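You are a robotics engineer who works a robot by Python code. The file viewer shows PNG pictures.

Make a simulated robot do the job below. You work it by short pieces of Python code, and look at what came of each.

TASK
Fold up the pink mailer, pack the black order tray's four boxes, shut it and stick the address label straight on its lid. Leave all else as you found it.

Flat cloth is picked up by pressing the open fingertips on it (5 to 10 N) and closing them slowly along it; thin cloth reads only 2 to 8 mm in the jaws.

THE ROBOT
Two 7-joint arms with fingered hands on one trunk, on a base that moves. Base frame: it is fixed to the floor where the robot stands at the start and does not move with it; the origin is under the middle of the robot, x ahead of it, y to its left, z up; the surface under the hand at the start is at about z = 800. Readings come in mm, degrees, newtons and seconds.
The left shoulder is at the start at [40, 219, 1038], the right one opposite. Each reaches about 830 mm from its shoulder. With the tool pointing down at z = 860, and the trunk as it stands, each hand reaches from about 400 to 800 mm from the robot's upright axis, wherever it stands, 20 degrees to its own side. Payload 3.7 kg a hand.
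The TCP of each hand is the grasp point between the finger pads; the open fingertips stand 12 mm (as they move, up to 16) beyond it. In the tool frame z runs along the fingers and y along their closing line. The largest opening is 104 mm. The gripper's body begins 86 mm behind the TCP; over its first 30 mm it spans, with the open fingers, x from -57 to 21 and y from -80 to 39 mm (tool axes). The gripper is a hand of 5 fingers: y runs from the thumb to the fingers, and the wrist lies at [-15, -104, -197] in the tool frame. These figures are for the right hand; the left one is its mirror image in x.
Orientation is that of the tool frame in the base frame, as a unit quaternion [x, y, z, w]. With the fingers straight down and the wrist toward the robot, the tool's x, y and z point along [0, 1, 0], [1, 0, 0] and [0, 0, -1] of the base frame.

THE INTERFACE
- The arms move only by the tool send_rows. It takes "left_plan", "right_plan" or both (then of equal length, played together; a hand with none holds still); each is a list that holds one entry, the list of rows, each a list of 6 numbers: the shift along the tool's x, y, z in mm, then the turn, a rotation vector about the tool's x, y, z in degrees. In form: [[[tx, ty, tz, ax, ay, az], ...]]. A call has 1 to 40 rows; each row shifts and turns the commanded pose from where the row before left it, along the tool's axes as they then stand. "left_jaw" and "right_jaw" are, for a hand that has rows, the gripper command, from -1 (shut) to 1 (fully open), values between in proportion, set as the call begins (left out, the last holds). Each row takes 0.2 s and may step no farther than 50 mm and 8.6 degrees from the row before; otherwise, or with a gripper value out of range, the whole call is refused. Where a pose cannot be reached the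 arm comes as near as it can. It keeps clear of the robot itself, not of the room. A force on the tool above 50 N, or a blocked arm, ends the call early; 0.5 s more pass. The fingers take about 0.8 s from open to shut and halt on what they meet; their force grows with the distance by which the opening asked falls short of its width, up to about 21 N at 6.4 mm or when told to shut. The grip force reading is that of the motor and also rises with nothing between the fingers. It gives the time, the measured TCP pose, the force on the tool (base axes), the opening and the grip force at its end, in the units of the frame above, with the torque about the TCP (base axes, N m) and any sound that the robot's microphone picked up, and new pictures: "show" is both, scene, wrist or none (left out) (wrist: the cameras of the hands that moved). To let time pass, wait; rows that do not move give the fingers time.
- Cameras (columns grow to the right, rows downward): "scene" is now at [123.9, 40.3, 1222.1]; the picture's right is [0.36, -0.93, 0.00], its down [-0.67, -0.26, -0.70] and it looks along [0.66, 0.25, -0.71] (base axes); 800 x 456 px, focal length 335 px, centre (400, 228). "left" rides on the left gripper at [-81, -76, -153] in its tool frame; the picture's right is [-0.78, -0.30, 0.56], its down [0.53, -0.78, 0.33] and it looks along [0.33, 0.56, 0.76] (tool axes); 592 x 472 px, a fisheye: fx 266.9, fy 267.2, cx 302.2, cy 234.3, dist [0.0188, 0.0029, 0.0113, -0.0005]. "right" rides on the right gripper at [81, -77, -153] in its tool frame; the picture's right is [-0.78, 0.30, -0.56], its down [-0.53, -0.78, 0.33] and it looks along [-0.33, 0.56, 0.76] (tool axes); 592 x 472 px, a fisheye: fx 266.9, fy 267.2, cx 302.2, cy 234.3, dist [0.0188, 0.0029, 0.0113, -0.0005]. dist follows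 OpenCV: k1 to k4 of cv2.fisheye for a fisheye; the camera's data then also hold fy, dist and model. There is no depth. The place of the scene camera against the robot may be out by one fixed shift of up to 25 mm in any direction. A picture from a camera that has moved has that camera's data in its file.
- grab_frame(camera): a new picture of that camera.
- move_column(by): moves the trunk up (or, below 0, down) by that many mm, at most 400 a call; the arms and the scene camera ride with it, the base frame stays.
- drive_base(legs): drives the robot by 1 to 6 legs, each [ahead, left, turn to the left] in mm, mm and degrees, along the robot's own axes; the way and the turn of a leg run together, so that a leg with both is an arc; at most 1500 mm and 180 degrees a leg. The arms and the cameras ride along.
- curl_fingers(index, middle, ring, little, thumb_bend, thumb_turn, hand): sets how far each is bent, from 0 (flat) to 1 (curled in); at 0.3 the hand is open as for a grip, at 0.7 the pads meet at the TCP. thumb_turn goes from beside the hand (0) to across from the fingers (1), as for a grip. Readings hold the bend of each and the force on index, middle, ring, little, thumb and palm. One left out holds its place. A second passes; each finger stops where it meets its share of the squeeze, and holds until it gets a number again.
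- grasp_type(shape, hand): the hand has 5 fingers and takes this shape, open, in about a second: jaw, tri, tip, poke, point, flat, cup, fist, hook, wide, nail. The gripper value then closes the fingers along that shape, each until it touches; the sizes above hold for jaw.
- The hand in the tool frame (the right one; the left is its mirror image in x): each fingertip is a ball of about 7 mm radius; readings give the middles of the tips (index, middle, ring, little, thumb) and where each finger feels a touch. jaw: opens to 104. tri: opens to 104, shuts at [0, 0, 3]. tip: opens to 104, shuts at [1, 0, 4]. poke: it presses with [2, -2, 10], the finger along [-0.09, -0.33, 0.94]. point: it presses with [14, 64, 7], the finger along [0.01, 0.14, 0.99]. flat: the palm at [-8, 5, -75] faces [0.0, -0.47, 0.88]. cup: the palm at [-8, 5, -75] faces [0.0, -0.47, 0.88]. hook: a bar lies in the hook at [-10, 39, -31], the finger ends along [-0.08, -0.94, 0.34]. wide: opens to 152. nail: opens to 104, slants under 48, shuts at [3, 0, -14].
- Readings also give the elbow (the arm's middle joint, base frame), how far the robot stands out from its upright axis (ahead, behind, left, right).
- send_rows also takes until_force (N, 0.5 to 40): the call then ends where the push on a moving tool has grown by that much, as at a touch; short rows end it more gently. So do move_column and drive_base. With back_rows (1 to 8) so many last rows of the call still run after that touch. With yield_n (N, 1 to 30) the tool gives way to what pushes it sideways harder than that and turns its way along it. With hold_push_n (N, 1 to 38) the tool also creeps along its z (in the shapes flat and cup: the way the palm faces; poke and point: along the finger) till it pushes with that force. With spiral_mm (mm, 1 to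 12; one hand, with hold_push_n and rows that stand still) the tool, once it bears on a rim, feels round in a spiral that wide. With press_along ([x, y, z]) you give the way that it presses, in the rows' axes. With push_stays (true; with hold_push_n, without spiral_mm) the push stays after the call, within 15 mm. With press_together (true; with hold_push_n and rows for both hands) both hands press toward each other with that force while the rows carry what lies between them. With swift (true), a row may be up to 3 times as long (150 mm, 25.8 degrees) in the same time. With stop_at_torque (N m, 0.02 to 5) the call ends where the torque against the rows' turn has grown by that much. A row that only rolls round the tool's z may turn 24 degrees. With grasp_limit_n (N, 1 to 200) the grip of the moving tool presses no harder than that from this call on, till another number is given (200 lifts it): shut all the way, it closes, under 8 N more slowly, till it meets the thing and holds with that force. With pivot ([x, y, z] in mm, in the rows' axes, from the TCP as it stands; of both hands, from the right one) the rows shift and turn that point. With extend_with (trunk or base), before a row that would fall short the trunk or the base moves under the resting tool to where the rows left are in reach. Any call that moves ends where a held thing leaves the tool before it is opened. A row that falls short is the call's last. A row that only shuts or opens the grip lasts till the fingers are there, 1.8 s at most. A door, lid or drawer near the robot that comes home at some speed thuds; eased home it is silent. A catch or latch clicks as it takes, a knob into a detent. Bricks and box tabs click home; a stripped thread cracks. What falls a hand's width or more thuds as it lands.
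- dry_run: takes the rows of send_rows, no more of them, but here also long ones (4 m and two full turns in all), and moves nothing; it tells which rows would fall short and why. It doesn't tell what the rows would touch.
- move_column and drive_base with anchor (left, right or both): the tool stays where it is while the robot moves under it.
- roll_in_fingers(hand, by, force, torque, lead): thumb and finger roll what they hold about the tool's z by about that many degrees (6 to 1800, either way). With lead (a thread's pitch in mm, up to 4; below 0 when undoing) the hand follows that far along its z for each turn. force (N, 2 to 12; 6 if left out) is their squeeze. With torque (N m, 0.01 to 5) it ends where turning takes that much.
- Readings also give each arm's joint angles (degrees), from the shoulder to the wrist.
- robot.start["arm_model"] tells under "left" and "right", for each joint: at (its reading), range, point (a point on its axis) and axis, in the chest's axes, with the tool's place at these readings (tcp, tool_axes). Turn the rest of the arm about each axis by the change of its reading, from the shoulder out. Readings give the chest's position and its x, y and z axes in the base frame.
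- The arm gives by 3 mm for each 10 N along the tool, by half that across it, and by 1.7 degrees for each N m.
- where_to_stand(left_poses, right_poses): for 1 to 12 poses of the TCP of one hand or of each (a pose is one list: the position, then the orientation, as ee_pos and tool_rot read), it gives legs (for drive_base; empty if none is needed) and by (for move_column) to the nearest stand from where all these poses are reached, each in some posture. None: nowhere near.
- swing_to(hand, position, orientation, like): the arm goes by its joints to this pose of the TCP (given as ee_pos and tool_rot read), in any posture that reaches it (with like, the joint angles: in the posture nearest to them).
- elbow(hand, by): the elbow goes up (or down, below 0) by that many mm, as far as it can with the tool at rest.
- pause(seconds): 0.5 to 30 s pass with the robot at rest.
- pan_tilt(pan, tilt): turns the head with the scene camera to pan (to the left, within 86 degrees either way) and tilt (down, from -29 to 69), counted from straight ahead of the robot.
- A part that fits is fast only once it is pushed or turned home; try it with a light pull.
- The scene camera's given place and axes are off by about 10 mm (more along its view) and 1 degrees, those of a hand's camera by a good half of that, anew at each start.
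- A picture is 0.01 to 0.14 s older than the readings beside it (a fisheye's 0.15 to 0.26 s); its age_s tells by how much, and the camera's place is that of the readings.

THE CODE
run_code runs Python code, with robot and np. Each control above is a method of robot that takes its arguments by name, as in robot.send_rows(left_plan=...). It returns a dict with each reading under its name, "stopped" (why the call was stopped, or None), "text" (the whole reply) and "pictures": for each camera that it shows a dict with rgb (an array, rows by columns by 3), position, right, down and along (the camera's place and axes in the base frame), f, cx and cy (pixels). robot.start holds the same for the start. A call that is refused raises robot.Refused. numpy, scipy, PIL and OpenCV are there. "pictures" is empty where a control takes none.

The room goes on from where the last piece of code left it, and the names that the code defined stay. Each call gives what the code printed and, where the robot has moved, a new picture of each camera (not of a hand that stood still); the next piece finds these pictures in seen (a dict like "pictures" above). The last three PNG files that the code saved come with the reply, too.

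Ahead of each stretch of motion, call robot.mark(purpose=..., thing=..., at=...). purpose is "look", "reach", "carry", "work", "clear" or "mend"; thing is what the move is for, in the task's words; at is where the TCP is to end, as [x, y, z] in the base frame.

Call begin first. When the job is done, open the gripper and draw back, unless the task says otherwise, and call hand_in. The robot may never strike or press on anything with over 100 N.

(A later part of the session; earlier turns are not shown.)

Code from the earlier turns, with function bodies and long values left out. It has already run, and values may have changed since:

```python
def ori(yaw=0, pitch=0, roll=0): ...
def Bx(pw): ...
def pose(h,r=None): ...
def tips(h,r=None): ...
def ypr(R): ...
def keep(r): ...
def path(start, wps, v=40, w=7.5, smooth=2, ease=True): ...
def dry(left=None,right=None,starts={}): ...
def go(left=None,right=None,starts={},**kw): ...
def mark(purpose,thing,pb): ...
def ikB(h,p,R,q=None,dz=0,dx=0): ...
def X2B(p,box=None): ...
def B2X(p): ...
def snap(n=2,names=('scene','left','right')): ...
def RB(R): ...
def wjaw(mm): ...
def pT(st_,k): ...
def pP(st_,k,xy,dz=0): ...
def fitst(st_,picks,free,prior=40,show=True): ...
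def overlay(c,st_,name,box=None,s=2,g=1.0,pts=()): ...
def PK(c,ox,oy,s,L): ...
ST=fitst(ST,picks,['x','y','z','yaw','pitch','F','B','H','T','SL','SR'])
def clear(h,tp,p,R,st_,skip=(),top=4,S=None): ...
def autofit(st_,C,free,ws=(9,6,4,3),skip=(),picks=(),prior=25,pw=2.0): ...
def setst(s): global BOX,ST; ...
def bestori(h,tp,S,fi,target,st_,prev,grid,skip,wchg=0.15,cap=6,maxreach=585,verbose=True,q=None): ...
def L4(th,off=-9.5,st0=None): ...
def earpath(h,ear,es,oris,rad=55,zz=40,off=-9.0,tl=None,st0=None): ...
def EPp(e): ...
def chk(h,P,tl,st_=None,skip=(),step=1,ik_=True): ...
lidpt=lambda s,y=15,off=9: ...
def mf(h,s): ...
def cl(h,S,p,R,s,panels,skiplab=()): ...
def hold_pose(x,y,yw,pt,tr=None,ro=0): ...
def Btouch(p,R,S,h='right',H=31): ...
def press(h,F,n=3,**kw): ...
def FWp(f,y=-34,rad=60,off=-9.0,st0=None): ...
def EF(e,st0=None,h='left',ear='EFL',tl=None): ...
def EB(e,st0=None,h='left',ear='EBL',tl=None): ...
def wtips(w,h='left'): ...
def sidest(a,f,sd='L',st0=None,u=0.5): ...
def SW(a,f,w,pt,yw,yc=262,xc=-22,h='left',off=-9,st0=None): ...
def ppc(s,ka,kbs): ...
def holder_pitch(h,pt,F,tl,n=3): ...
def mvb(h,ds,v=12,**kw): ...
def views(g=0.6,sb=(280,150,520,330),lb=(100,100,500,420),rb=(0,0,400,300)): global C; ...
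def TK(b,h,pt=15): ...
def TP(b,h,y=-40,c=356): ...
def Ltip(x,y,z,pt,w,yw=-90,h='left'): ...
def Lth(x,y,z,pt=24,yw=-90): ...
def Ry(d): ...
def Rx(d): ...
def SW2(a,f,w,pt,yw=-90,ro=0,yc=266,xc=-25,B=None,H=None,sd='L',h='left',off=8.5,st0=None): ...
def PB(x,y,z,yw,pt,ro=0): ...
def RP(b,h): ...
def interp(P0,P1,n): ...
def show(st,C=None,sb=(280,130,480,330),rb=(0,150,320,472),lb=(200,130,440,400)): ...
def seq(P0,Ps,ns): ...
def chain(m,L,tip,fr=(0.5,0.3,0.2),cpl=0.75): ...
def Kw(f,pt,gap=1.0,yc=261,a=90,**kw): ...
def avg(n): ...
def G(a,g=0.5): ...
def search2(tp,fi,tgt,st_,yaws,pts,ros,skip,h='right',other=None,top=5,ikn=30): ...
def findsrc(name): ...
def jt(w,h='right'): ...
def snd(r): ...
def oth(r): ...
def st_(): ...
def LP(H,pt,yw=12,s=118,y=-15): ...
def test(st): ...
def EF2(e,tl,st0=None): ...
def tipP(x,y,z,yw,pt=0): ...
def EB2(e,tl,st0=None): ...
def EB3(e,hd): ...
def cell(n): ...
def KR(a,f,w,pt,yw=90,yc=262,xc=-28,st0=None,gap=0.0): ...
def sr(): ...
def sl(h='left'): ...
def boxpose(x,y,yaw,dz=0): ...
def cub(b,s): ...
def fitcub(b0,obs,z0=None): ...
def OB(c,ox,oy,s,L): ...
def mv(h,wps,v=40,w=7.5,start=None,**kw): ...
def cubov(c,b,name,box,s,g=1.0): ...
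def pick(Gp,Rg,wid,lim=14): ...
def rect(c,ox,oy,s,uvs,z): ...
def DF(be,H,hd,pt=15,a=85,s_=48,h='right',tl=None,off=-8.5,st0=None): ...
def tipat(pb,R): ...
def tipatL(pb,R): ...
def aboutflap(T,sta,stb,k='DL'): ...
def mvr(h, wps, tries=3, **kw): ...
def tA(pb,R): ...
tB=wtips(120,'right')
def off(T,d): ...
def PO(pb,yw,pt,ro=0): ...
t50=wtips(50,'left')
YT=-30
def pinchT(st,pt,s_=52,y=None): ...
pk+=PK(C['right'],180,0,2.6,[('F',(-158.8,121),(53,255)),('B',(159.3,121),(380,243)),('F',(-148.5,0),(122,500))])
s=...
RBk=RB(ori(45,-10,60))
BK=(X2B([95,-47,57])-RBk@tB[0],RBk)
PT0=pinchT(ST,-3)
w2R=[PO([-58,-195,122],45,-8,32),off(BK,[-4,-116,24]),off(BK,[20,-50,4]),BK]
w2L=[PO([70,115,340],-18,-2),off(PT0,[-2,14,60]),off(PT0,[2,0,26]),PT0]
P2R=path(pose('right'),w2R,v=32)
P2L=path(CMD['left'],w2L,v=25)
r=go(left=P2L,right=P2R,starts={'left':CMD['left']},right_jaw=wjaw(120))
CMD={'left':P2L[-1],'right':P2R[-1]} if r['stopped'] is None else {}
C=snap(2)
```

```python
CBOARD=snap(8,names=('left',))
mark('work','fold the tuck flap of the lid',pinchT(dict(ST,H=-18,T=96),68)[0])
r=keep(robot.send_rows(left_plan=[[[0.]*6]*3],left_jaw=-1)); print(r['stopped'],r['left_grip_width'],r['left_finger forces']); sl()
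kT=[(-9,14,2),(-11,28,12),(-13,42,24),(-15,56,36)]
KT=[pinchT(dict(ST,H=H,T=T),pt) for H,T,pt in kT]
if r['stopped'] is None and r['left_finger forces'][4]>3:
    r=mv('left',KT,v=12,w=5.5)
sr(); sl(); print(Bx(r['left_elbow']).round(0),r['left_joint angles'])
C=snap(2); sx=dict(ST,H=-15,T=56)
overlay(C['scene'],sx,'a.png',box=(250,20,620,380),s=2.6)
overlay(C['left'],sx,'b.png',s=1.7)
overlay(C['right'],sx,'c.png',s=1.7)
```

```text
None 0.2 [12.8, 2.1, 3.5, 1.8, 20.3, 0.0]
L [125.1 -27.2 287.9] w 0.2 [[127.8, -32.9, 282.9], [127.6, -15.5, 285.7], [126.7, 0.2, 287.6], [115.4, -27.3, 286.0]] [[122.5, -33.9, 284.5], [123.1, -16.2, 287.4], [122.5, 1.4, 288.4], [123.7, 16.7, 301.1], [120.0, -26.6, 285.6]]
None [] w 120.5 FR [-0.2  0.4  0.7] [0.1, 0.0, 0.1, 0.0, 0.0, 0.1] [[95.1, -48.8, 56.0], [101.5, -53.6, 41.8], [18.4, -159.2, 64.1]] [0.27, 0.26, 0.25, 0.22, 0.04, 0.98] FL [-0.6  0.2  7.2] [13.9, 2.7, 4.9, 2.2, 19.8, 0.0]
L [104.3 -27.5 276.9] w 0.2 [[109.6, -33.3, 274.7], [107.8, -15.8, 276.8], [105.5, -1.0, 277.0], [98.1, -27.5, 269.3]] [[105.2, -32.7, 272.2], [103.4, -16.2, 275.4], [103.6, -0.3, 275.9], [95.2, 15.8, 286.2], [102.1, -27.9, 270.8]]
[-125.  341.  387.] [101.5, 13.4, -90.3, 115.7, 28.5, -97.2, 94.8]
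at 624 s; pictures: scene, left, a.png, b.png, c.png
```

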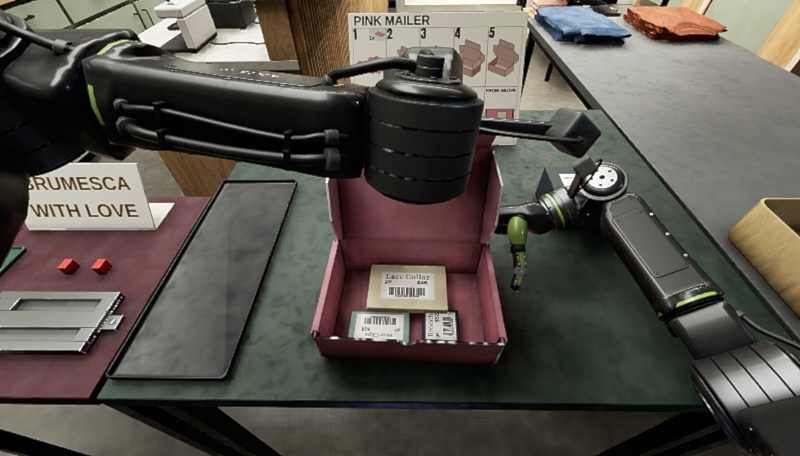

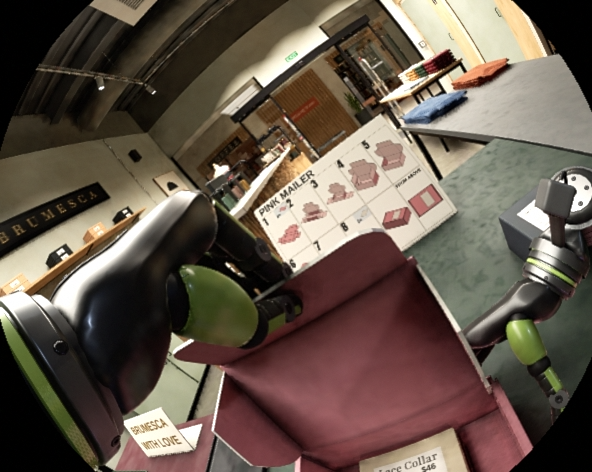

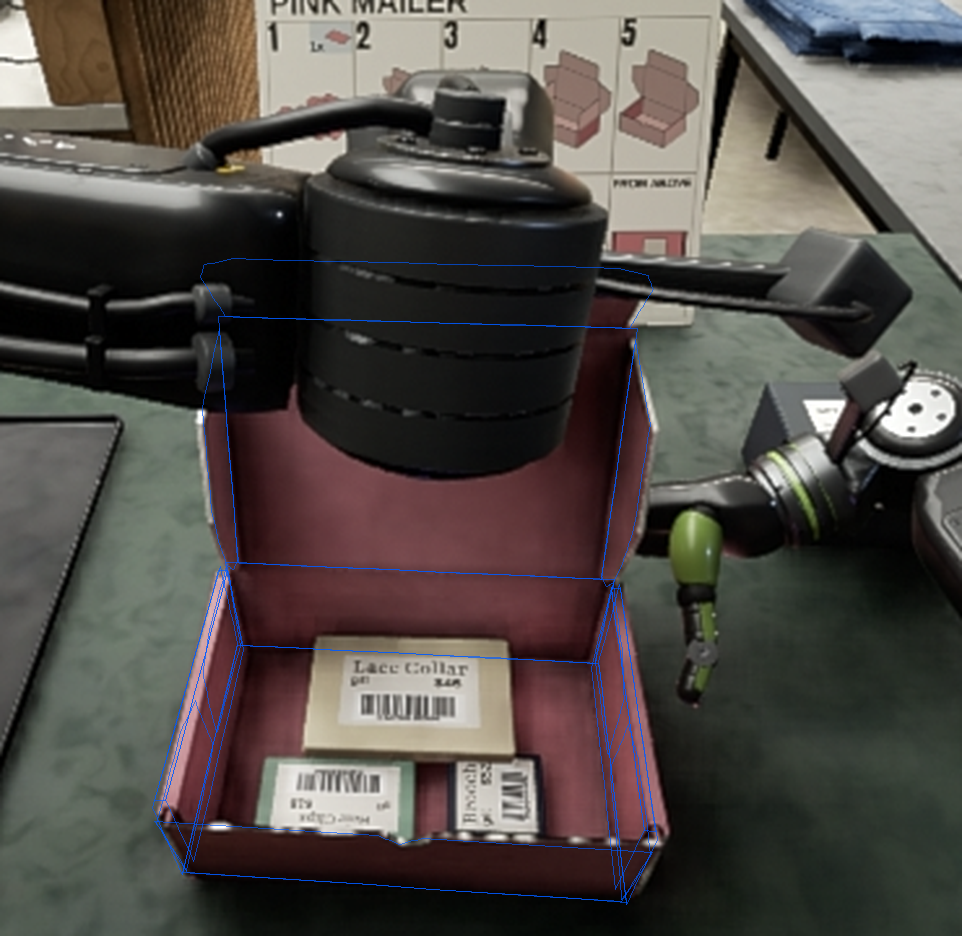

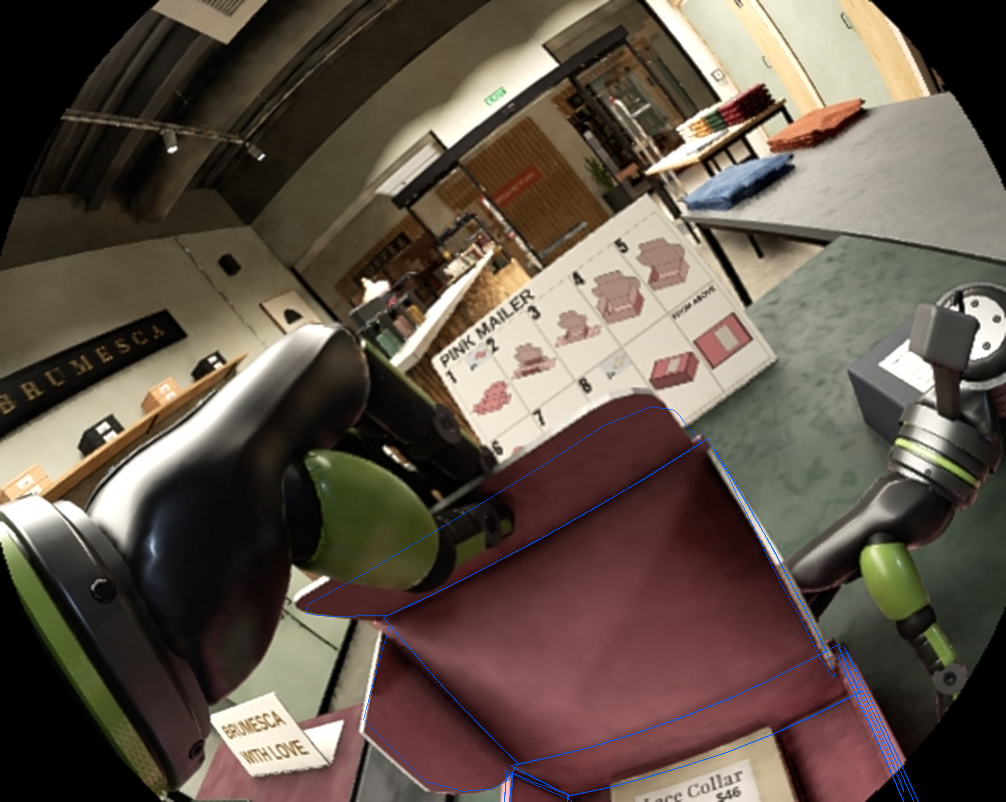

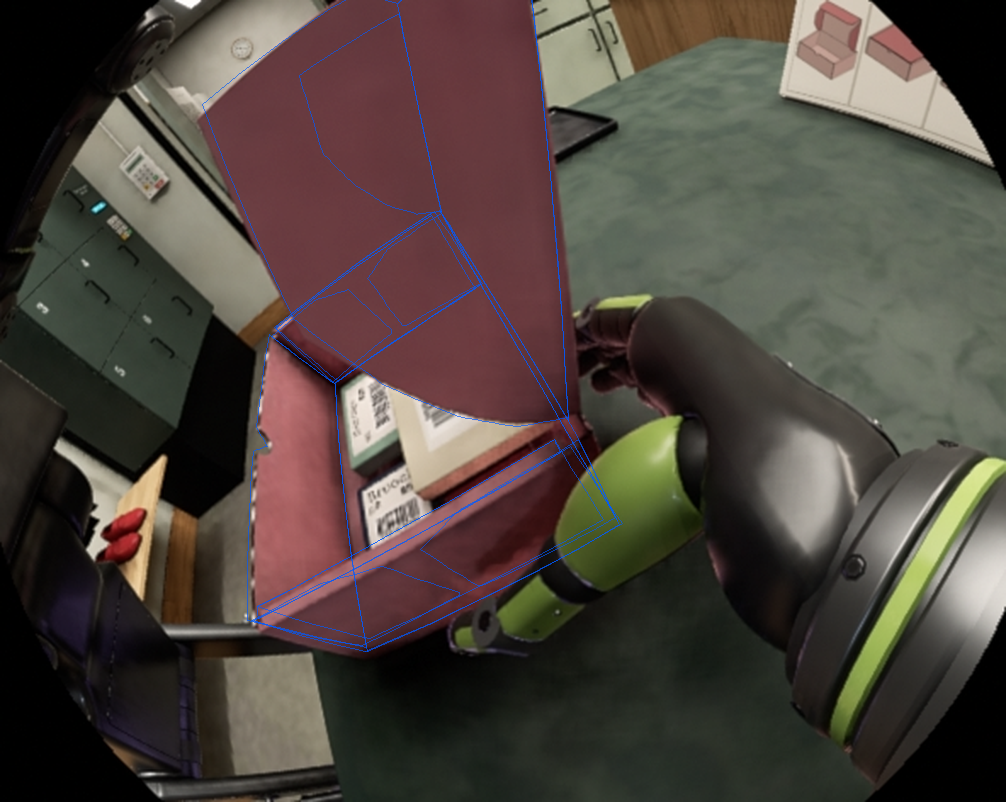

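```python
kT=[(-17,70,47),(-19,84,57),(-20,97,66)]
KT=[pinchT(dict(ST,H=H,T=T),pt) for H,T,pt in kT]
q=None
for T in KT:
    q,tx=ikB('left',*T,q); print(B2X(T[0]).round(0),tx)
r=mv('left',KT,v=10,w=4.5)
sr(); sl(); print(Bx(r['left_elbow']).round(0),r['left_joint angles'])
C=snap(2); sx=dict(ST,H=-20,T=97)
overlay(C['scene'],sx,'a.png',box=(250,20,620,380),s=2.6)
overlay(C['left'],sx,'b.png',s=1.7)
overlay(C['right'],sx,'c.png',s=1.7)
```

```text
[ 98. -30. 262.] e   0 a  0 mar  11 q[  89.   13.  -89.  120.    5. -104.   90.] elb[-117.  333.  315.] wr[-183.   47.  320.]
[ 97. -30. 251.] e   0 a  0 mar  24 q[ 47.   5. -64. 120. -37. -88.  56.] elb[-192.  296.  114.] wr[-192.   48.  271.]
[ 94. -30. 239.] e   0 a  0 mar  26 q[ 33.   4. -60. 118. -54. -72.  56.] elb[-248.  287.   63.] wr[-194.   48.  224.]
None [] w 120.5 FR [-0.8 -0.1 -1.6] [0.1, 0.1, 0.0, 0.0, 0.0, 0.0] [[93.8, -48.6, 52.0], [100.2, -53.4, 37.8], [17.3, -159.0, 60.5]] [0.27, 0.26, 0.25, 0.22, 0.04, 0.98] FL [0.1 0.5 4.7] [15.3, 3.0, 6.0, 0.2, 19.1, 0.0]
L [ 96.1 -29.  239.7] w 0.2 [[101.7, -34.8, 240.4], [99.0, -19.4, 241.5], [96.5, -1.2, 241.9], [94.4, -29.0, 230.0]] [[99.3, -35.6, 235.7], [97.6, -19.6, 236.7], [96.3, -1.4, 237.5], None, [96.2, -28.8, 234.4]]
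[-116.  313.  331.] [92.8, 8.2, -112.1, 118.7, -14.9, -110.9, 106.9]
at 626 s; pictures: scene, left, a.png, b.png, c.png
```

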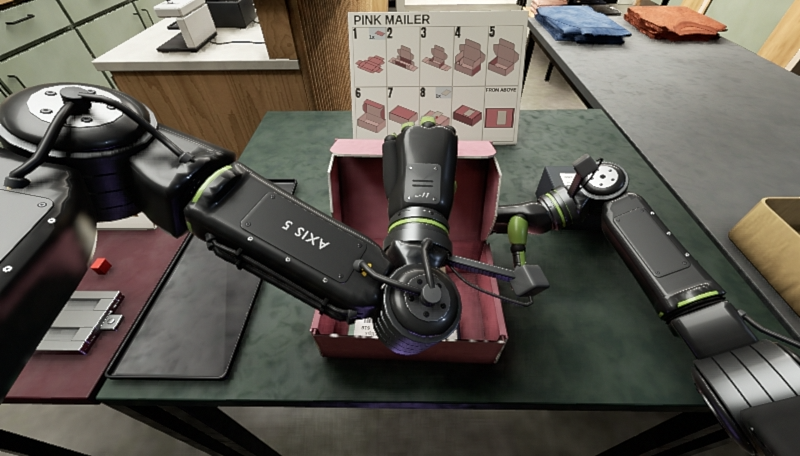

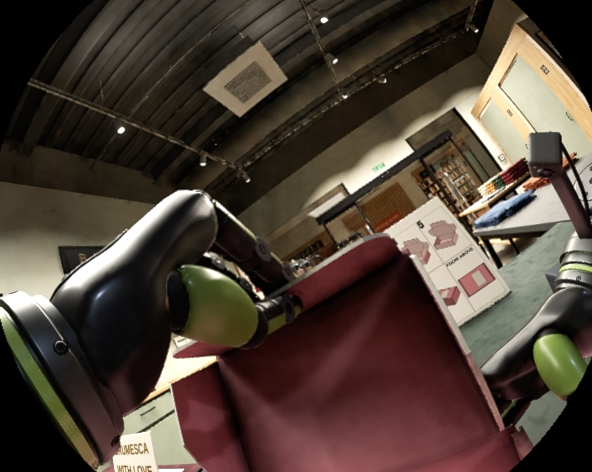

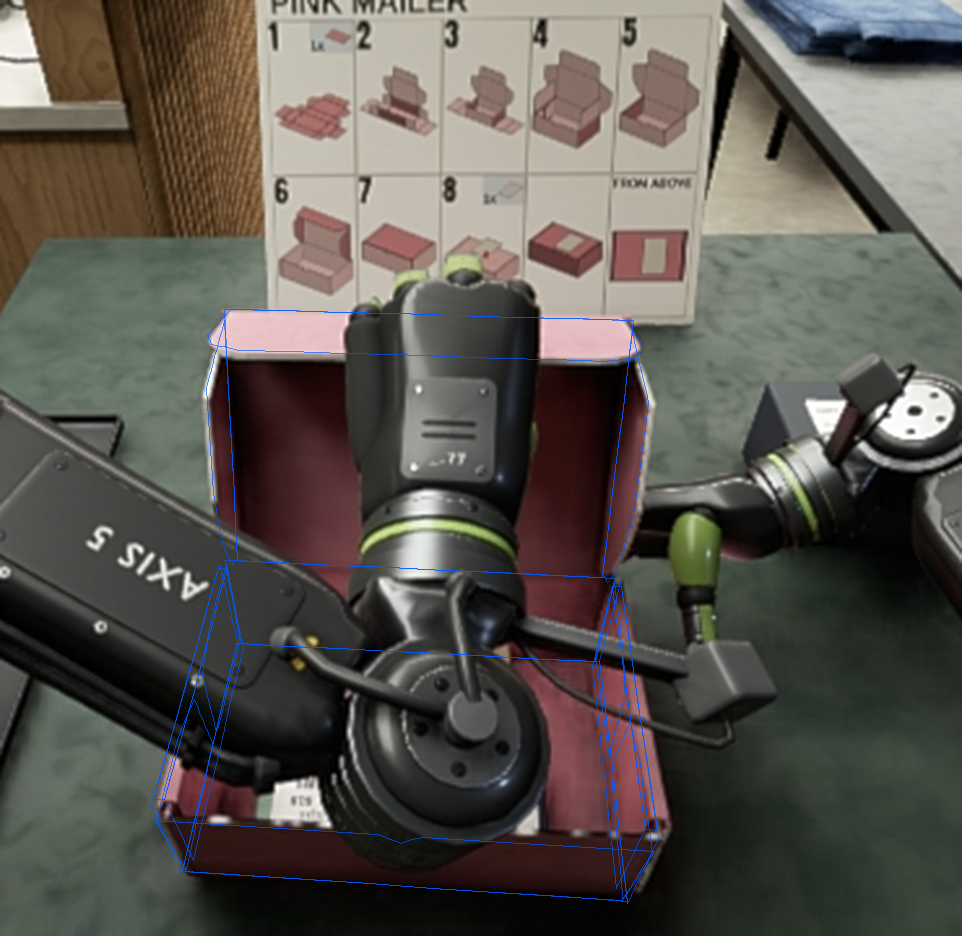

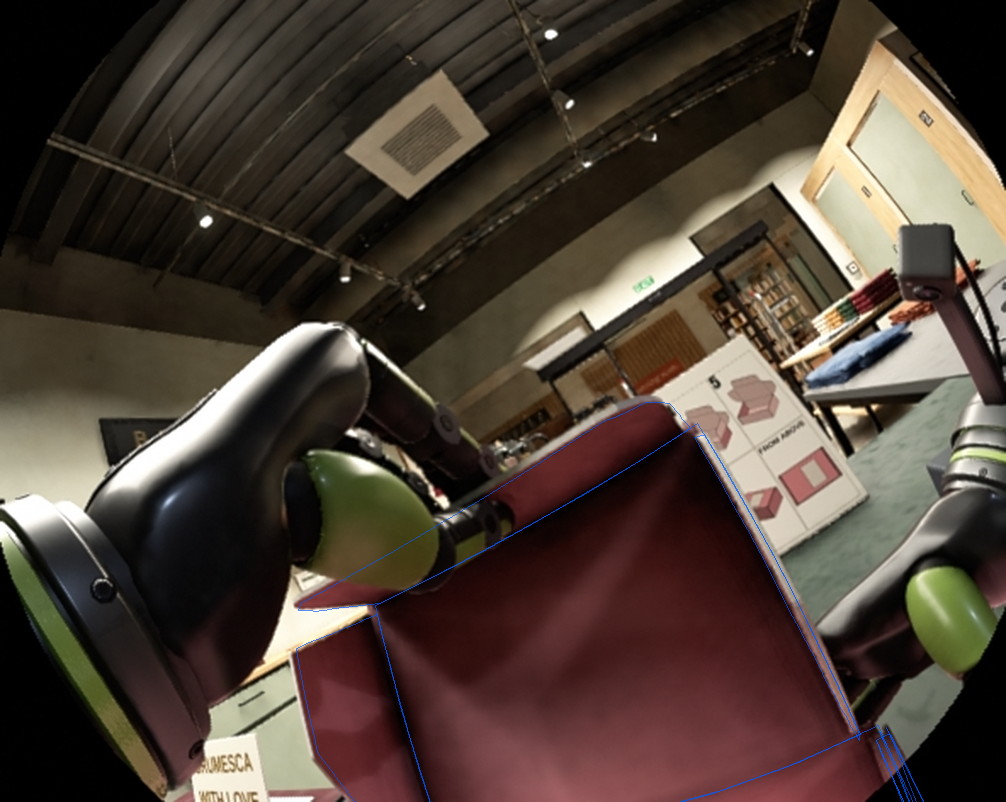

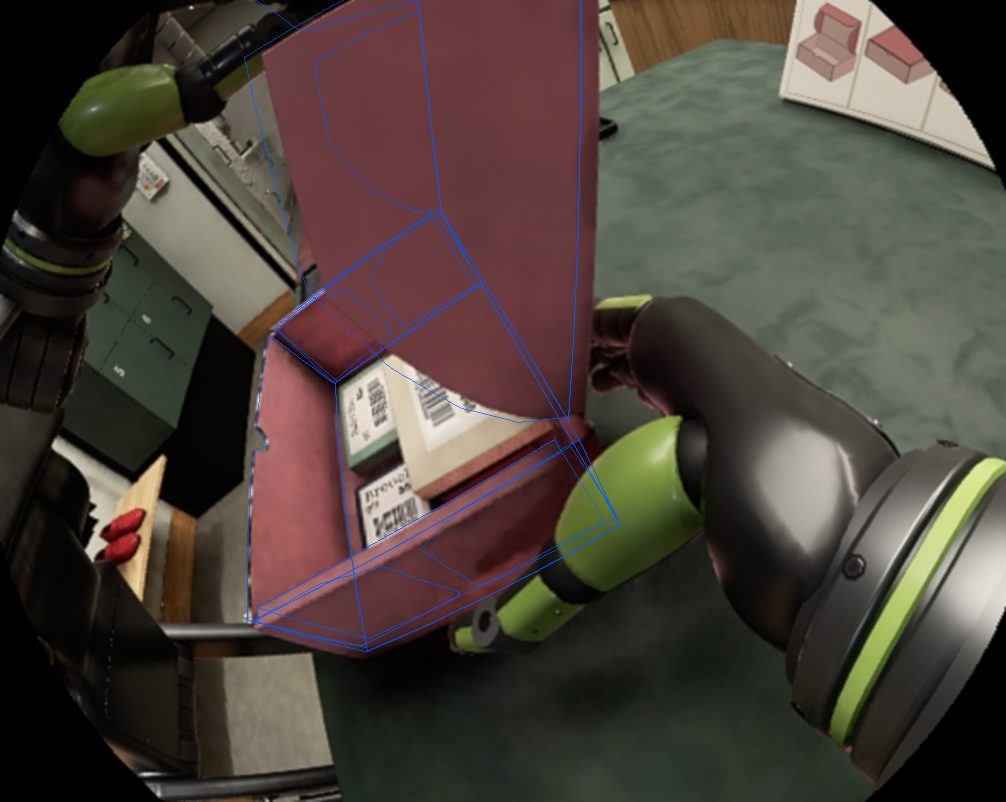

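```python
pk=PK(C['scene'],250,20,2.6,[('F',(-158.8,121),(162,817)),('F',(-158.8,-121),(667,843)),('base',(-80,123.5),(190,868)),('base',(-80,-123.5),(633,897)),('H',(313.3,113),(222,311)),('H',(313.3,-113),(637,320))])
pk+=PK(C['right'],0,0,1.7,[('F',(-158.8,121),(272,333)),('F',(-158.8,-121),(250,622)),('F',(-148.5,0),(270,446)),('DR',(284.5,-182.8),(264,52)),('base',(-80,-123.5),(370,652))])
s=fitst(dict(ST,H=-20,T=97),pk,['x','y','yaw','F','B','H'])
s=autofit(s,C,['x','y','yaw','B','H','T','DL','DR','F'],picks=pk,skip=('EFL','EBL','IL','UL','EFR','EBR','UR','IR'),ws=(6,4,3))
setst(s)
def lidst(th,T,B=None,st=None):
    st=dict(st or ST); st['B']=B or st['B']; st['H']=180-st['B']-th; st['T']=T; return st
def hookT(th,T,w,pt,d1,gap=0,B=86,y=None):
    st=lidst(th,T,B); tp=wtips(w,'left'); R=RB(ori(0,pt,0))
    tip=pP(st,'H',(313.3-d1,(YT if y is None else y)-6),-1.6-7.5-gap)
    return (tip-R@tp[0],R),st,tp
for th,pt,d1 in [(108,-20,22),(100,-20,22),(90,-20,24),(80,-18,26),(70,-16,26),(60,-14,26)]:
    T,st,tp=hookT(th,52,110,pt,d1); print(th,B2X(T[0]).round(0),clear('left',tp,*T,st,top=3),ikB('left',*T)[1][:100])
```

```text
{'x': -63.7, 'y': 53.4, 'yaw': -2.9, 'F': 85.6, 'B': 80.4, 'H': -11.5} res [1.  3.4 1.5 0.7 3.2 2.4 0.9 1.6 0.3 0.3 1.2]
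{'x': (-67.1, 0.7), 'y': (52.6, 0.4), 'yaw': (-2.1, 0.2), 'B': (81.6, 0.6), 'H': (-13.8, 0.8), 'T': (95.9, 0.3), 'DL': (95.7, 25.0), 'DR': (91.4, 0.6), 'F': (87.1, 0.6)} [20, 7, 33] med 0.67
108 [ 77. -30. 226.] [(-2.9, 'H', 'i2'), (-2.5, 'T', 'l3'), (68.7, 'DR', 'i2')] e   0 a  0 mar  28 q[109.   8. -93.  80.  93. -87.  70.] elb[-131.  308.  426.] wr[-22.  36. 447.]
100 [ 59. -30. 232.] [(-0.5, 'H', 'i2'), (0.7, 'T', 'l3'), (69.0, 'DR', 'i2')] e   0 a  0 mar  28 q[111.   9. -94.  84.  95. -87.  73.] elb[-135.  314.  436.] wr[-39.  37. 453.]
90 [ 36. -30. 233.] [(0.3, 'H', 'm3'), (3.8, 'T', 'i2'), (69.4, 'DR', 'i2')] e   0 a  0 mar  28 q[113.  10. -94.  90.  96. -87.  77.] elb[-139.  321.  444.] wr[-62.  37. 454.]
80 [ 13. -30. 229.] [(0.3, 'H', 'm3'), (6.9, 'T', 'i2'), (69.8, 'DR', 'i2')] e   0 a  0 mar  30 q[114.  11. -94.  97.  95. -85.  83.] elb[-143.  328.  451.] wr[-93.  39. 449.]
70 [-10. -30. 222.] [(0.2, 'H', 'm3'), (10.8, 'T', 'i2'), (70.2, 'DR', 'i2')] e   0 a  0 mar  31 q[116.  12. -95. 104.  94. -84.  89.] elb[-146.  332.  457.] wr[-123.   40.  441.
60 [-31. -30. 212.] [(0.2, 'H', 'm3'), (13.3, 'T', 'i2'), (70.5, 'DR', 'i3')] e   0 a  0 mar  31 q[117.  12. -95. 110.  92. -84.  95.] elb[-148.  332.  461.] wr[-152.   41.  429.
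at 626 s; pictures: none, as the robot has not moved
```

```python
t110=wtips(110,'left')
HK0,stH,_=hookT(106,52,110,-18,18,gap=9,B=85)
wl=[PO([92,-30,258],0,50),PO([92,-30,272],0,26),PO([92,-30,258],0,2),HK0]
P=path(CMD['left'],wl,v=14,w=6.5); q=None
for T in P:
    print(B2X(T[0]).round(0),round(ypr(T[1])[1]),[clear('left',t110,*T,lidst(th,Tt,85),top=1)[0] for th,Tt in ((106,48),(106,60),(111,52))])
dry(left=P,starts={'left':CMD['left']});
```

```text
[ 95. -29. 243.] 63 [(3.9, 'T', 'l2'), (12.0, 'T', 'l2'), (6.3, 'T', 'i2')]
[ 93. -30. 251.] 56 [(12.0, 'T', 'l2'), (21.5, 'T', 'l2'), (13.3, 'T', 'i2')]
[ 92. -30. 258.] 50 [(19.5, 'T', 'l2'), (30.1, 'T', 'l1'), (19.5, 'T', 'i2')]
[ 92. -30. 262.] 43 [(24.1, 'T', 'l2'), (36.1, 'T', 'l1'), (23.6, 'T', 'i2')]
[ 92. -30. 266.] 37 [(28.7, 'T', 'l2'), (41.7, 'T', 'l1'), (26.7, 'T', 'i2')]
[ 92. -30. 269.] 30 [(33.3, 'T', 'l2'), (42.0, 'T', 't2'), (29.9, 'T', 'i2')]
[ 92. -30. 271.] 24 [(35.7, 'T', 'l2'), (40.3, 'T', 't2'), (30.9, 'T', 'i2')]
[ 92. -30. 267.] 18 [(34.8, 'T', 'l1'), (38.8, 'T', 't2'), (28.9, 'T', 'l2')]
[ 92. -30. 263.] 11 [(33.9, 'T', 'l1'), (36.3, 'T', 't2'), (26.6, 'T', 'l2')]
[ 92. -30. 259.] 5 [(30.7, 'T', 'm3'), (33.1, 'T', 'm3'), (21.7, 'T', 'm3')]
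[ 90. -30. 252.] -2 [(21.6, 'T', 'm3'), (21.9, 'T', 'm3'), (12.8, 'T', 'm3')]
[ 87. -30. 242.] -8 [(11.1, 'H', 'm3'), (11.1, 'H', 'm3'), (0.7, 'T', 'm3')]
[ 84. -30. 232.] -15 [(7.3, 'H', 'i2'), (7.3, 'H', 'i2'), (-6.0, 'H', 'i3')]
[ 83. -30. 227.] -18 [(6.1, 'H', 'i2'), (6.1, 'H', 'i2'), (-7.3, 'H', 'i2')]
dry: every row is in reach
left fingertips at the last pose, as now bent (base frame): [[512.0, 289.0, 1022.0], [516.0, 305.0, 1023.0], [519.0, 322.0, 1025.0], [524.0, 337.0, 1037.0], [502.0, 297.0, 1026.0]]
at 626 s; pictures: scene
```

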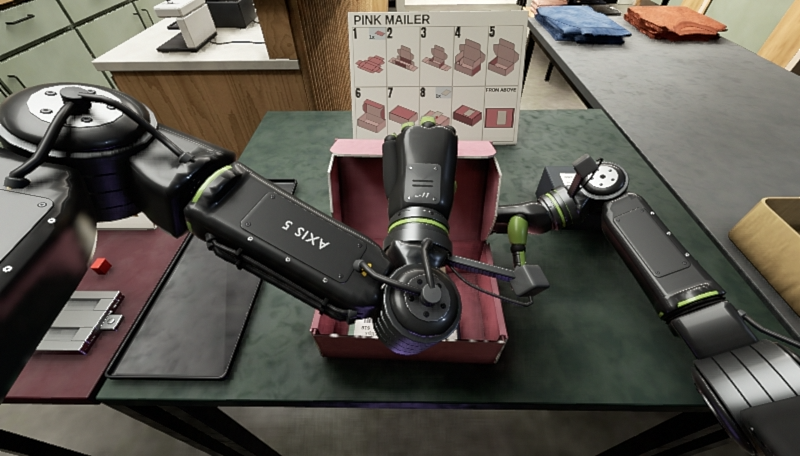

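```python
HK0,stH,_=hookT(106,52,110,-17,16,gap=17,B=85)
wl=[PO([92,-30,258],0,50),PO([94,-30,270],0,26),PO([100,-30,256],0,2),HK0]
mark('reach','lid of the mailer',HK0[0])
r=mv('left',wl,v=14,w=6.5,left_jaw=wjaw(110))
sr(); sl(); print(Bx(r['left_elbow']).round(0),r['left_joint angles'])
C=snap(2)
s=autofit(lidst(104,52,85),C,['B','H','T','DL','DR'],skip=('EFL','EBL','IL','UL','EFR','EBR','UR','IR'),ws=(10,6,3))
overlay(C['scene'],s,'a.png',box=(250,20,620,380),s=2.6)
overlay(C['left'],s,'b.png',s=1.7)
overlay(C['right'],s,'c.png',s=1.7)
```

```text
None [] w 120.5 FR [ 1.8  0.2 -0.5] [0.1, 0.0, 0.0, 0.0, 0.1, 0.0] [[95.3, -48.4, 55.3], [101.6, -53.3, 41.0], [16.5, -157.2, 63.6]] [0.27, 0.26, 0.25, 0.22, 0.04, 0.98] FL [-0.4 -0.7  0.4] [0.0, 0.1, 0.1, 0.0, 0.5, 0.1]
L [ 91.2 -28.6 224.5] w 109.4 [[147.0, -33.9, 204.5], [150.7, -17.5, 204.5], [151.9, -1.9, 207.5], [30.9, -28.4, 243.3]] [None, None, None, None, [75.0, -32.2, 286.7]]
[-120.  305.  371.] [97.9, 6.9, -77.4, 79.5, 76.5, -97.9, 68.2]
{'B': (84.3, 0.6), 'H': (-5.8, 1.1), 'T': (52.0, 25.0), 'DL': (97.0, 1.0), 'DR': (91.6, 0.4)} [14, 31, 39] med 0.48
at 629 s; pictures: scene, left, a.png, b.png, c.png
```

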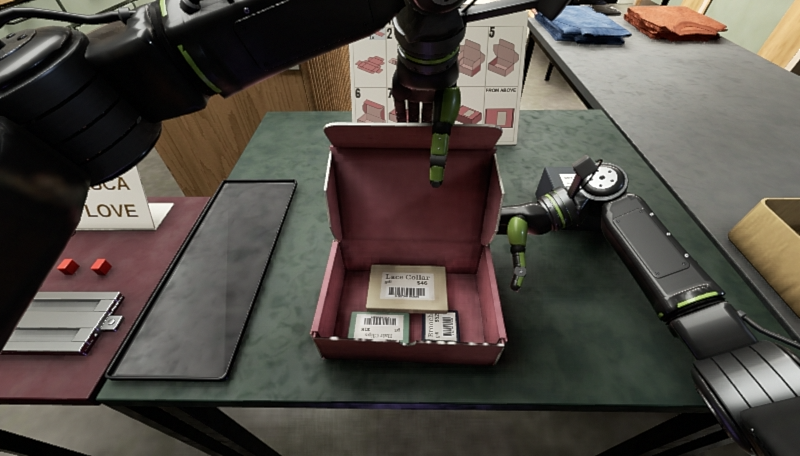

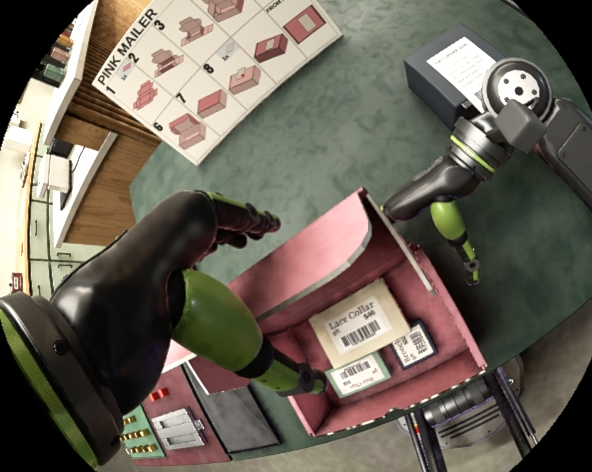

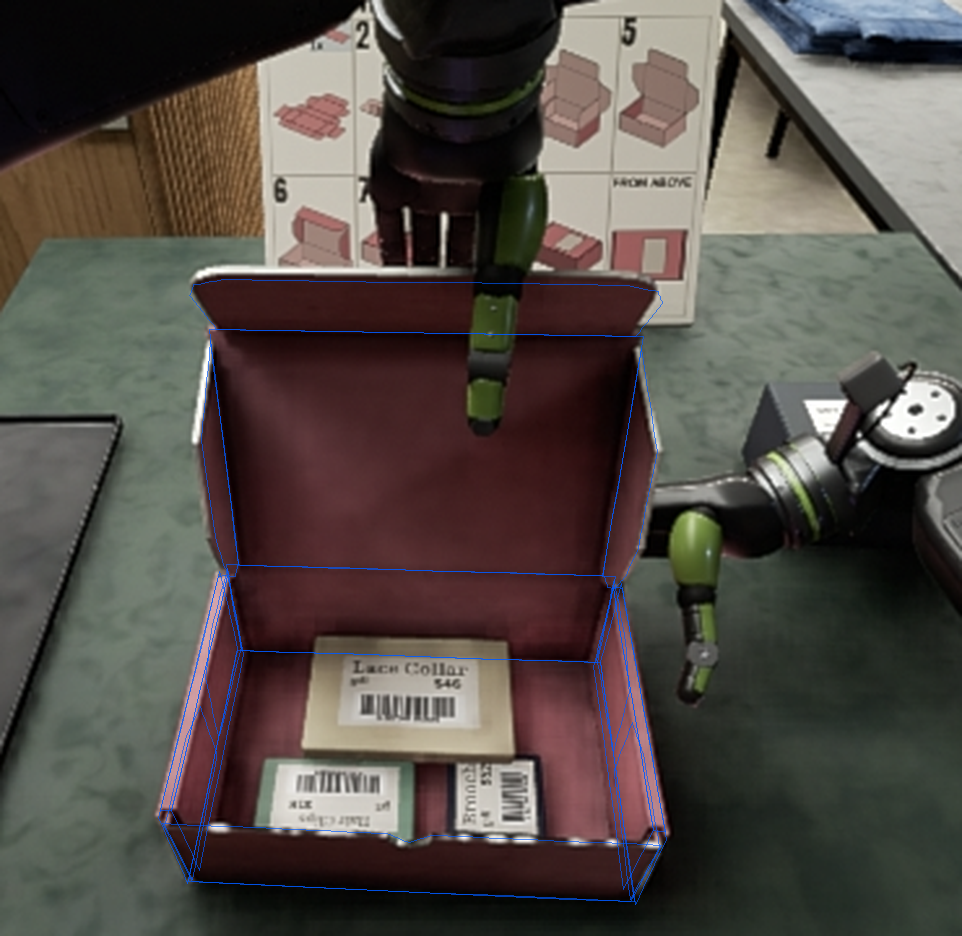

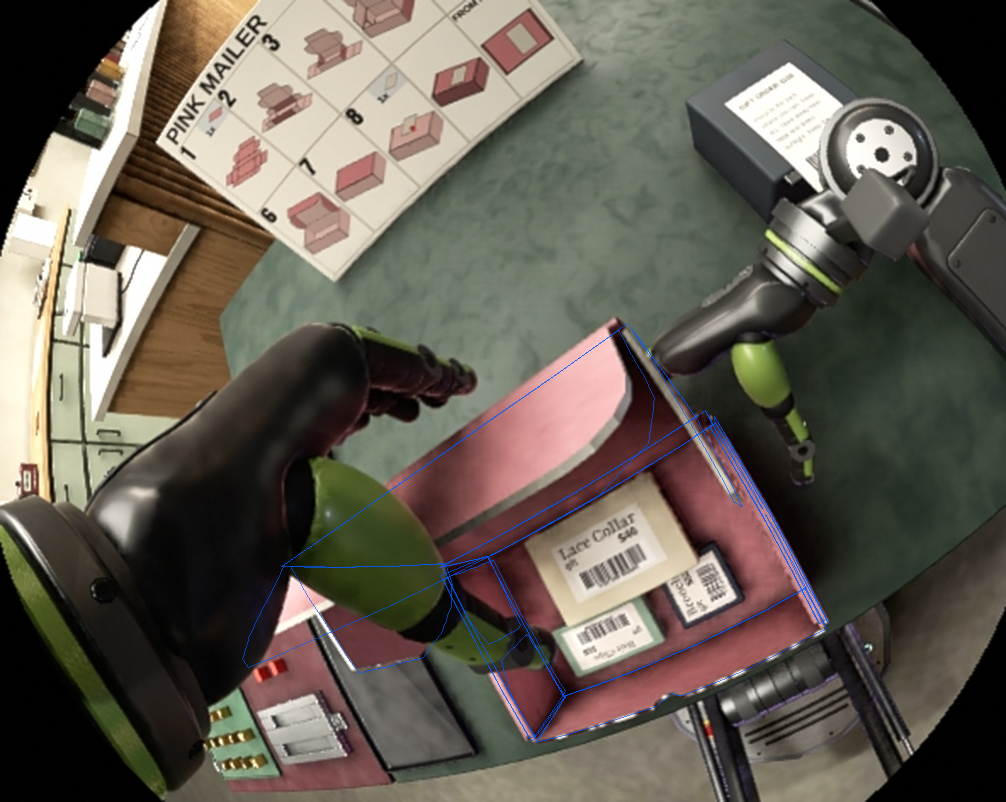

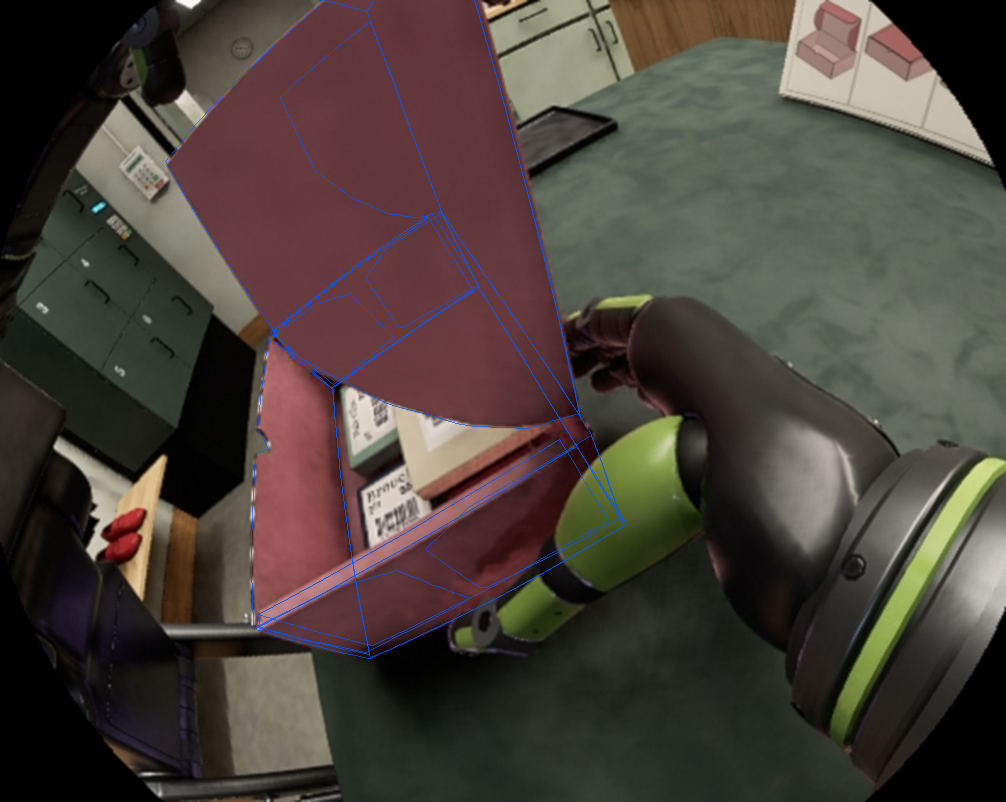

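```python
ks=[(102,-18,21),(90,-18,24),(80,-17,25),(70,-16,26),(58,-14,26)]
KH=[hookT(th,50,110,pt,d1,B=86)[0] for th,pt,d1 in ks]
print([clear('left',t110,*T,lidst(k[0],48,86),[('*',['i1','i2','i3','m1','m2','m3','r1','r2','r3','l1','l2','l3'])],top=1)[0] for T,k in zip(KH,ks)])
mark('work','lower the lid of the mailer',KH[-1][0])
r=mv('left',KH,v=14,w=5)
sr(); sl()
C=snap(2)
s=autofit(lidst(58,50,87),C,['x','yaw','B','H','T'],skip=('EFL','EBL','IL','UL','EFR','EBR','UR','IR'),ws=(10,6,3))
overlay(C['scene'],s,'a.png',box=(250,70,620,400),s=2.6)
overlay(C['left'],s,'b.png',s=1.7)
overlay(C['right'],s,'c.png',s=1.7)
```

```text
[(15.8, 'T', 't1'), (12.1, 'T', 't1'), (12.4, 'T', 't1'), (13.6, 'T', 't2'), (16.3, 'T', 't3')]
None [] w 120.5 FR [ 0.2 -0.7 -0.1] [0.0, 0.0, 0.0, 0.1, 0.0, 0.0] [[95.5, -48.5, 55.4], [101.8, -53.5, 41.1], [16.7, -157.4, 63.7]] [0.27, 0.26, 0.25, 0.22, 0.04, 0.98] FL [1.3 0.5 0.6] [0.1, 1.2, 0.0, 0.0, 0.1, 0.0]
L [-32.3 -28.7 210.9] w 110.8 [[27.6, -34.4, 194.7], [28.1, -17.2, 194.0], [29.4, -1.1, 196.9], [-92.6, -28.6, 226.4]] [None, [22.7, -16.8, 191.2], None, None, None]
{'x': (-73.7, 0.5), 'yaw': (-2.7, 0.4), 'B': (89.1, 0.5), 'H': (27.5, 0.8), 'T': (45.4, 1.8)} [13, 14, 21] med 0.47
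at 632 s; pictures: scene, left, a.png, b.png, c.png
```

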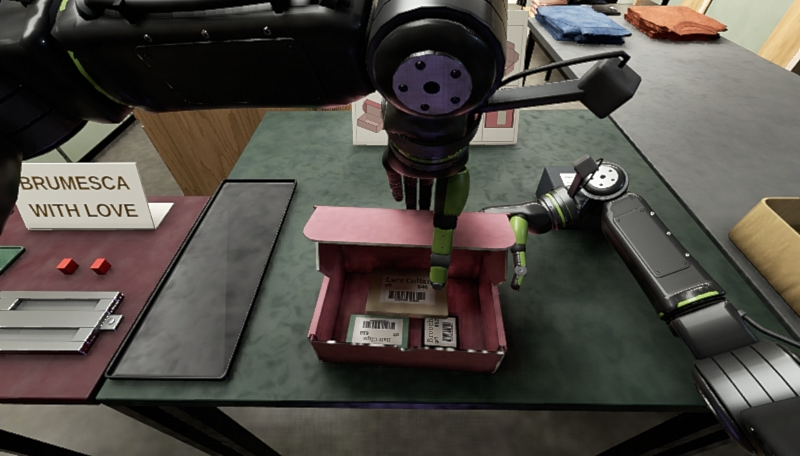

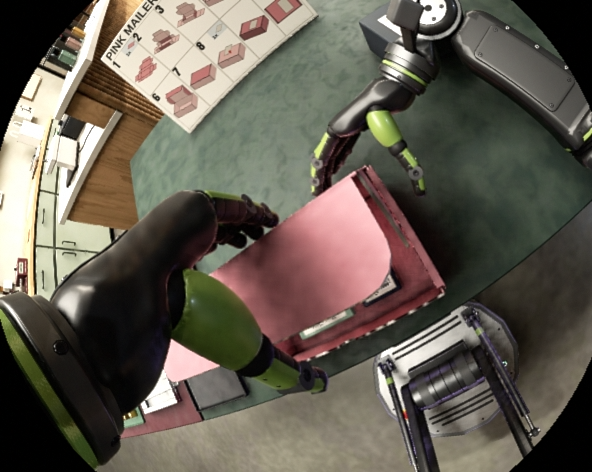

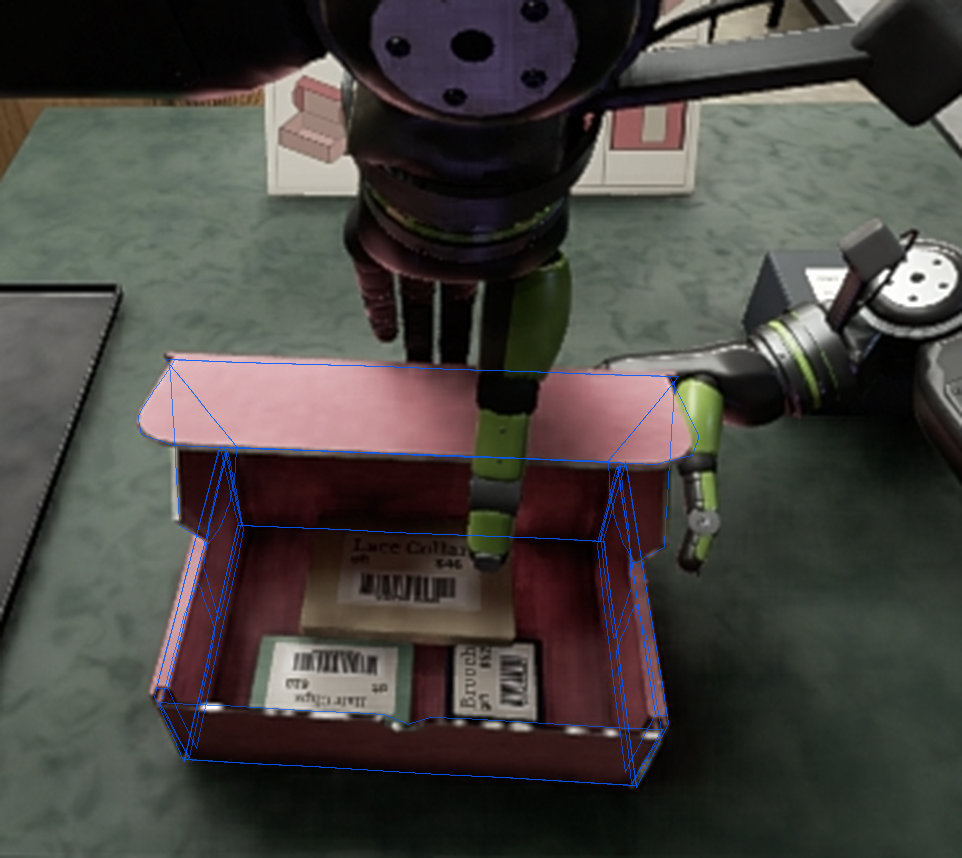

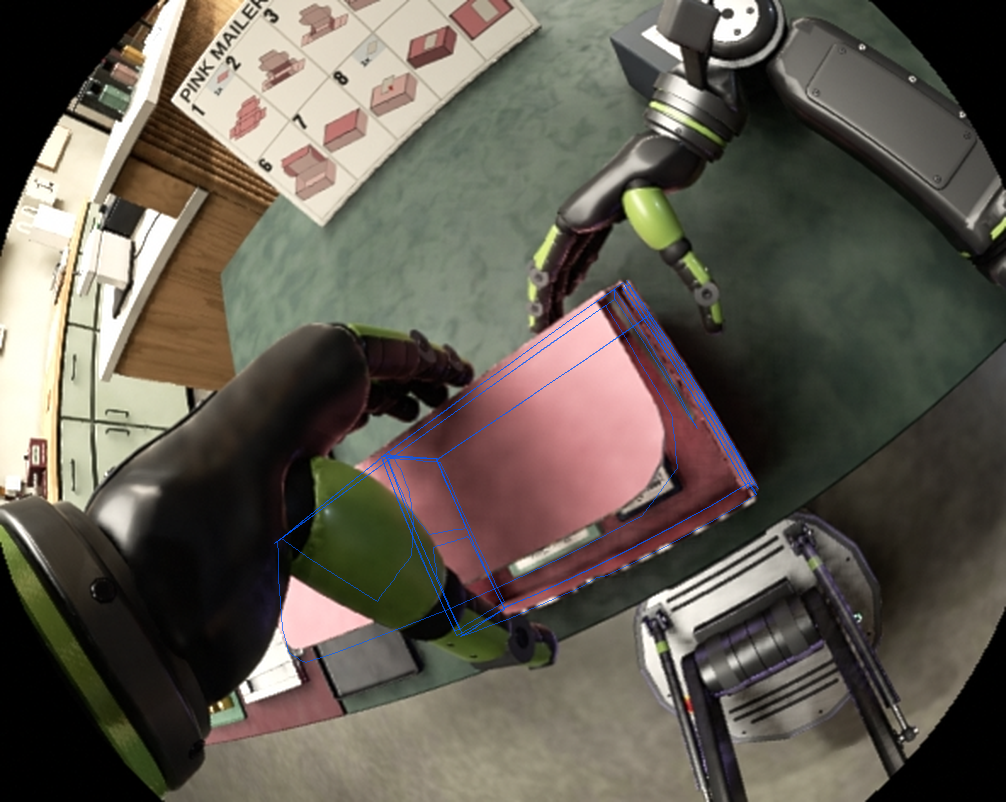

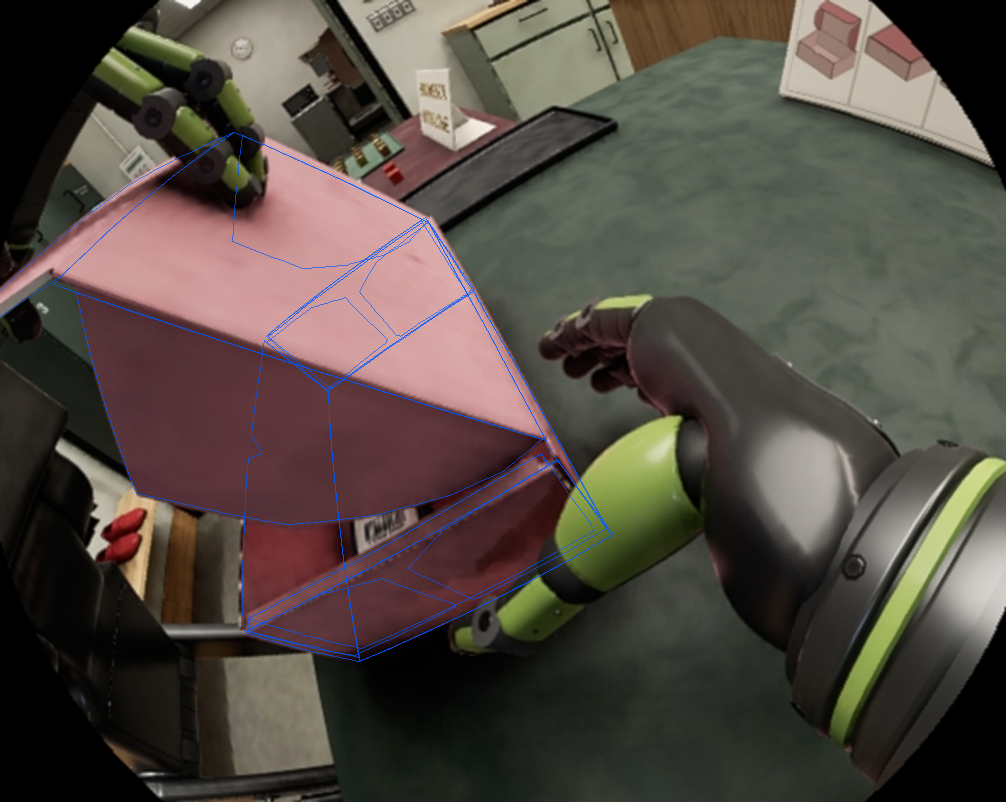

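```python
pk=PK(C['scene'],250,70,2.6,[('F',(-158.8,121),(152,700)),('F',(-158.8,-121),(668,731)),('base',(-80,123.5),(183,757)),('base',(-80,-123.5),(637,786)),('H',(313.3,113),(167,355)),('H',(313.3,-113),(680,378)),('DL',(284.5,182.8),(178,519)),('DR',(284.5,-182.8),(666,547))])
pk+=PK(C['right'],0,0,1.7,[('F',(-158.8,-121),(242,630)),('DR',(284.5,-182.8),(137,495)),('base',(-80,-123.5),(357,660)),('H',(313.3,-113),(52,274)),('H',(159.3,113),(428,217))])
pk+=PK(C['left'],0,0,1.7,[('F',(-158.8,-121),(754,494)),('H',(313.3,-113),(603,298))])
s=fitst(s,pk,['x','y','yaw','F','B','H','DL','DR'])
s=autofit(s,C,['x','y','yaw','B','H','T','F'],picks=pk,skip=('EFL','EBL','IL','UL','EFR','EBR','UR','IR'),ws=(6,4,3))
setst(s); print(180-s['B']-s['H']); sr(); sl()
Rk,t=pT(s,'H'); print('tips on lid',((tips('left')[:2]-t)@Rk).round(1))
```

```text
{'x': -73.8, 'y': 53.3, 'yaw': -3.0, 'F': 87.5, 'B': 88.4, 'H': 27.8, 'DL': 95.5, 'DR': 89.6} res [1.9 2.6 0.6 1.1 0.5 2.  0.6 1.1 1.2 1.3 1.  3.1 3.  1.4 4.5]
{'x': (-74.3, 1.0), 'y': (53.1, 0.2), 'yaw': (-3.2, 0.2), 'B': (87.6, 0.7), 'H': (28.9, 0.8), 'T': (46.4, 0.5), 'F': (87.9, 0.8)} [12, 4, 25] med 0.72
63.536517794200705
None [] w 120.5 FR [ 0.2 -0.7 -0.1] [0.0, 0.0, 0.0, 0.1, 0.0, 0.0] [[103.7, -46.8, 55.4], [110.1, -51.6, 41.1], [27.0, -157.1, 63.7]] [0.27, 0.26, 0.25, 0.22, 0.04, 0.98] FL [1.3 0.6 0.6] [0.1, 1.2, 0.0, 0.0, 0.1, 0.0]
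L [-24.5 -29.5 210.9] w 110.8 [[35.5, -34.0, 194.7], [35.6, -16.8, 194.0], [36.7, -0.6, 196.9], [-84.8, -30.5, 226.4]] [None, [30.3, -16.5, 191.2], None, None, None]
tips on lid [[282.1 -34.   -7.8]
 [281.5 -16.8  -7.6]]
at 632 s; pictures: none, as the robot has not moved
```

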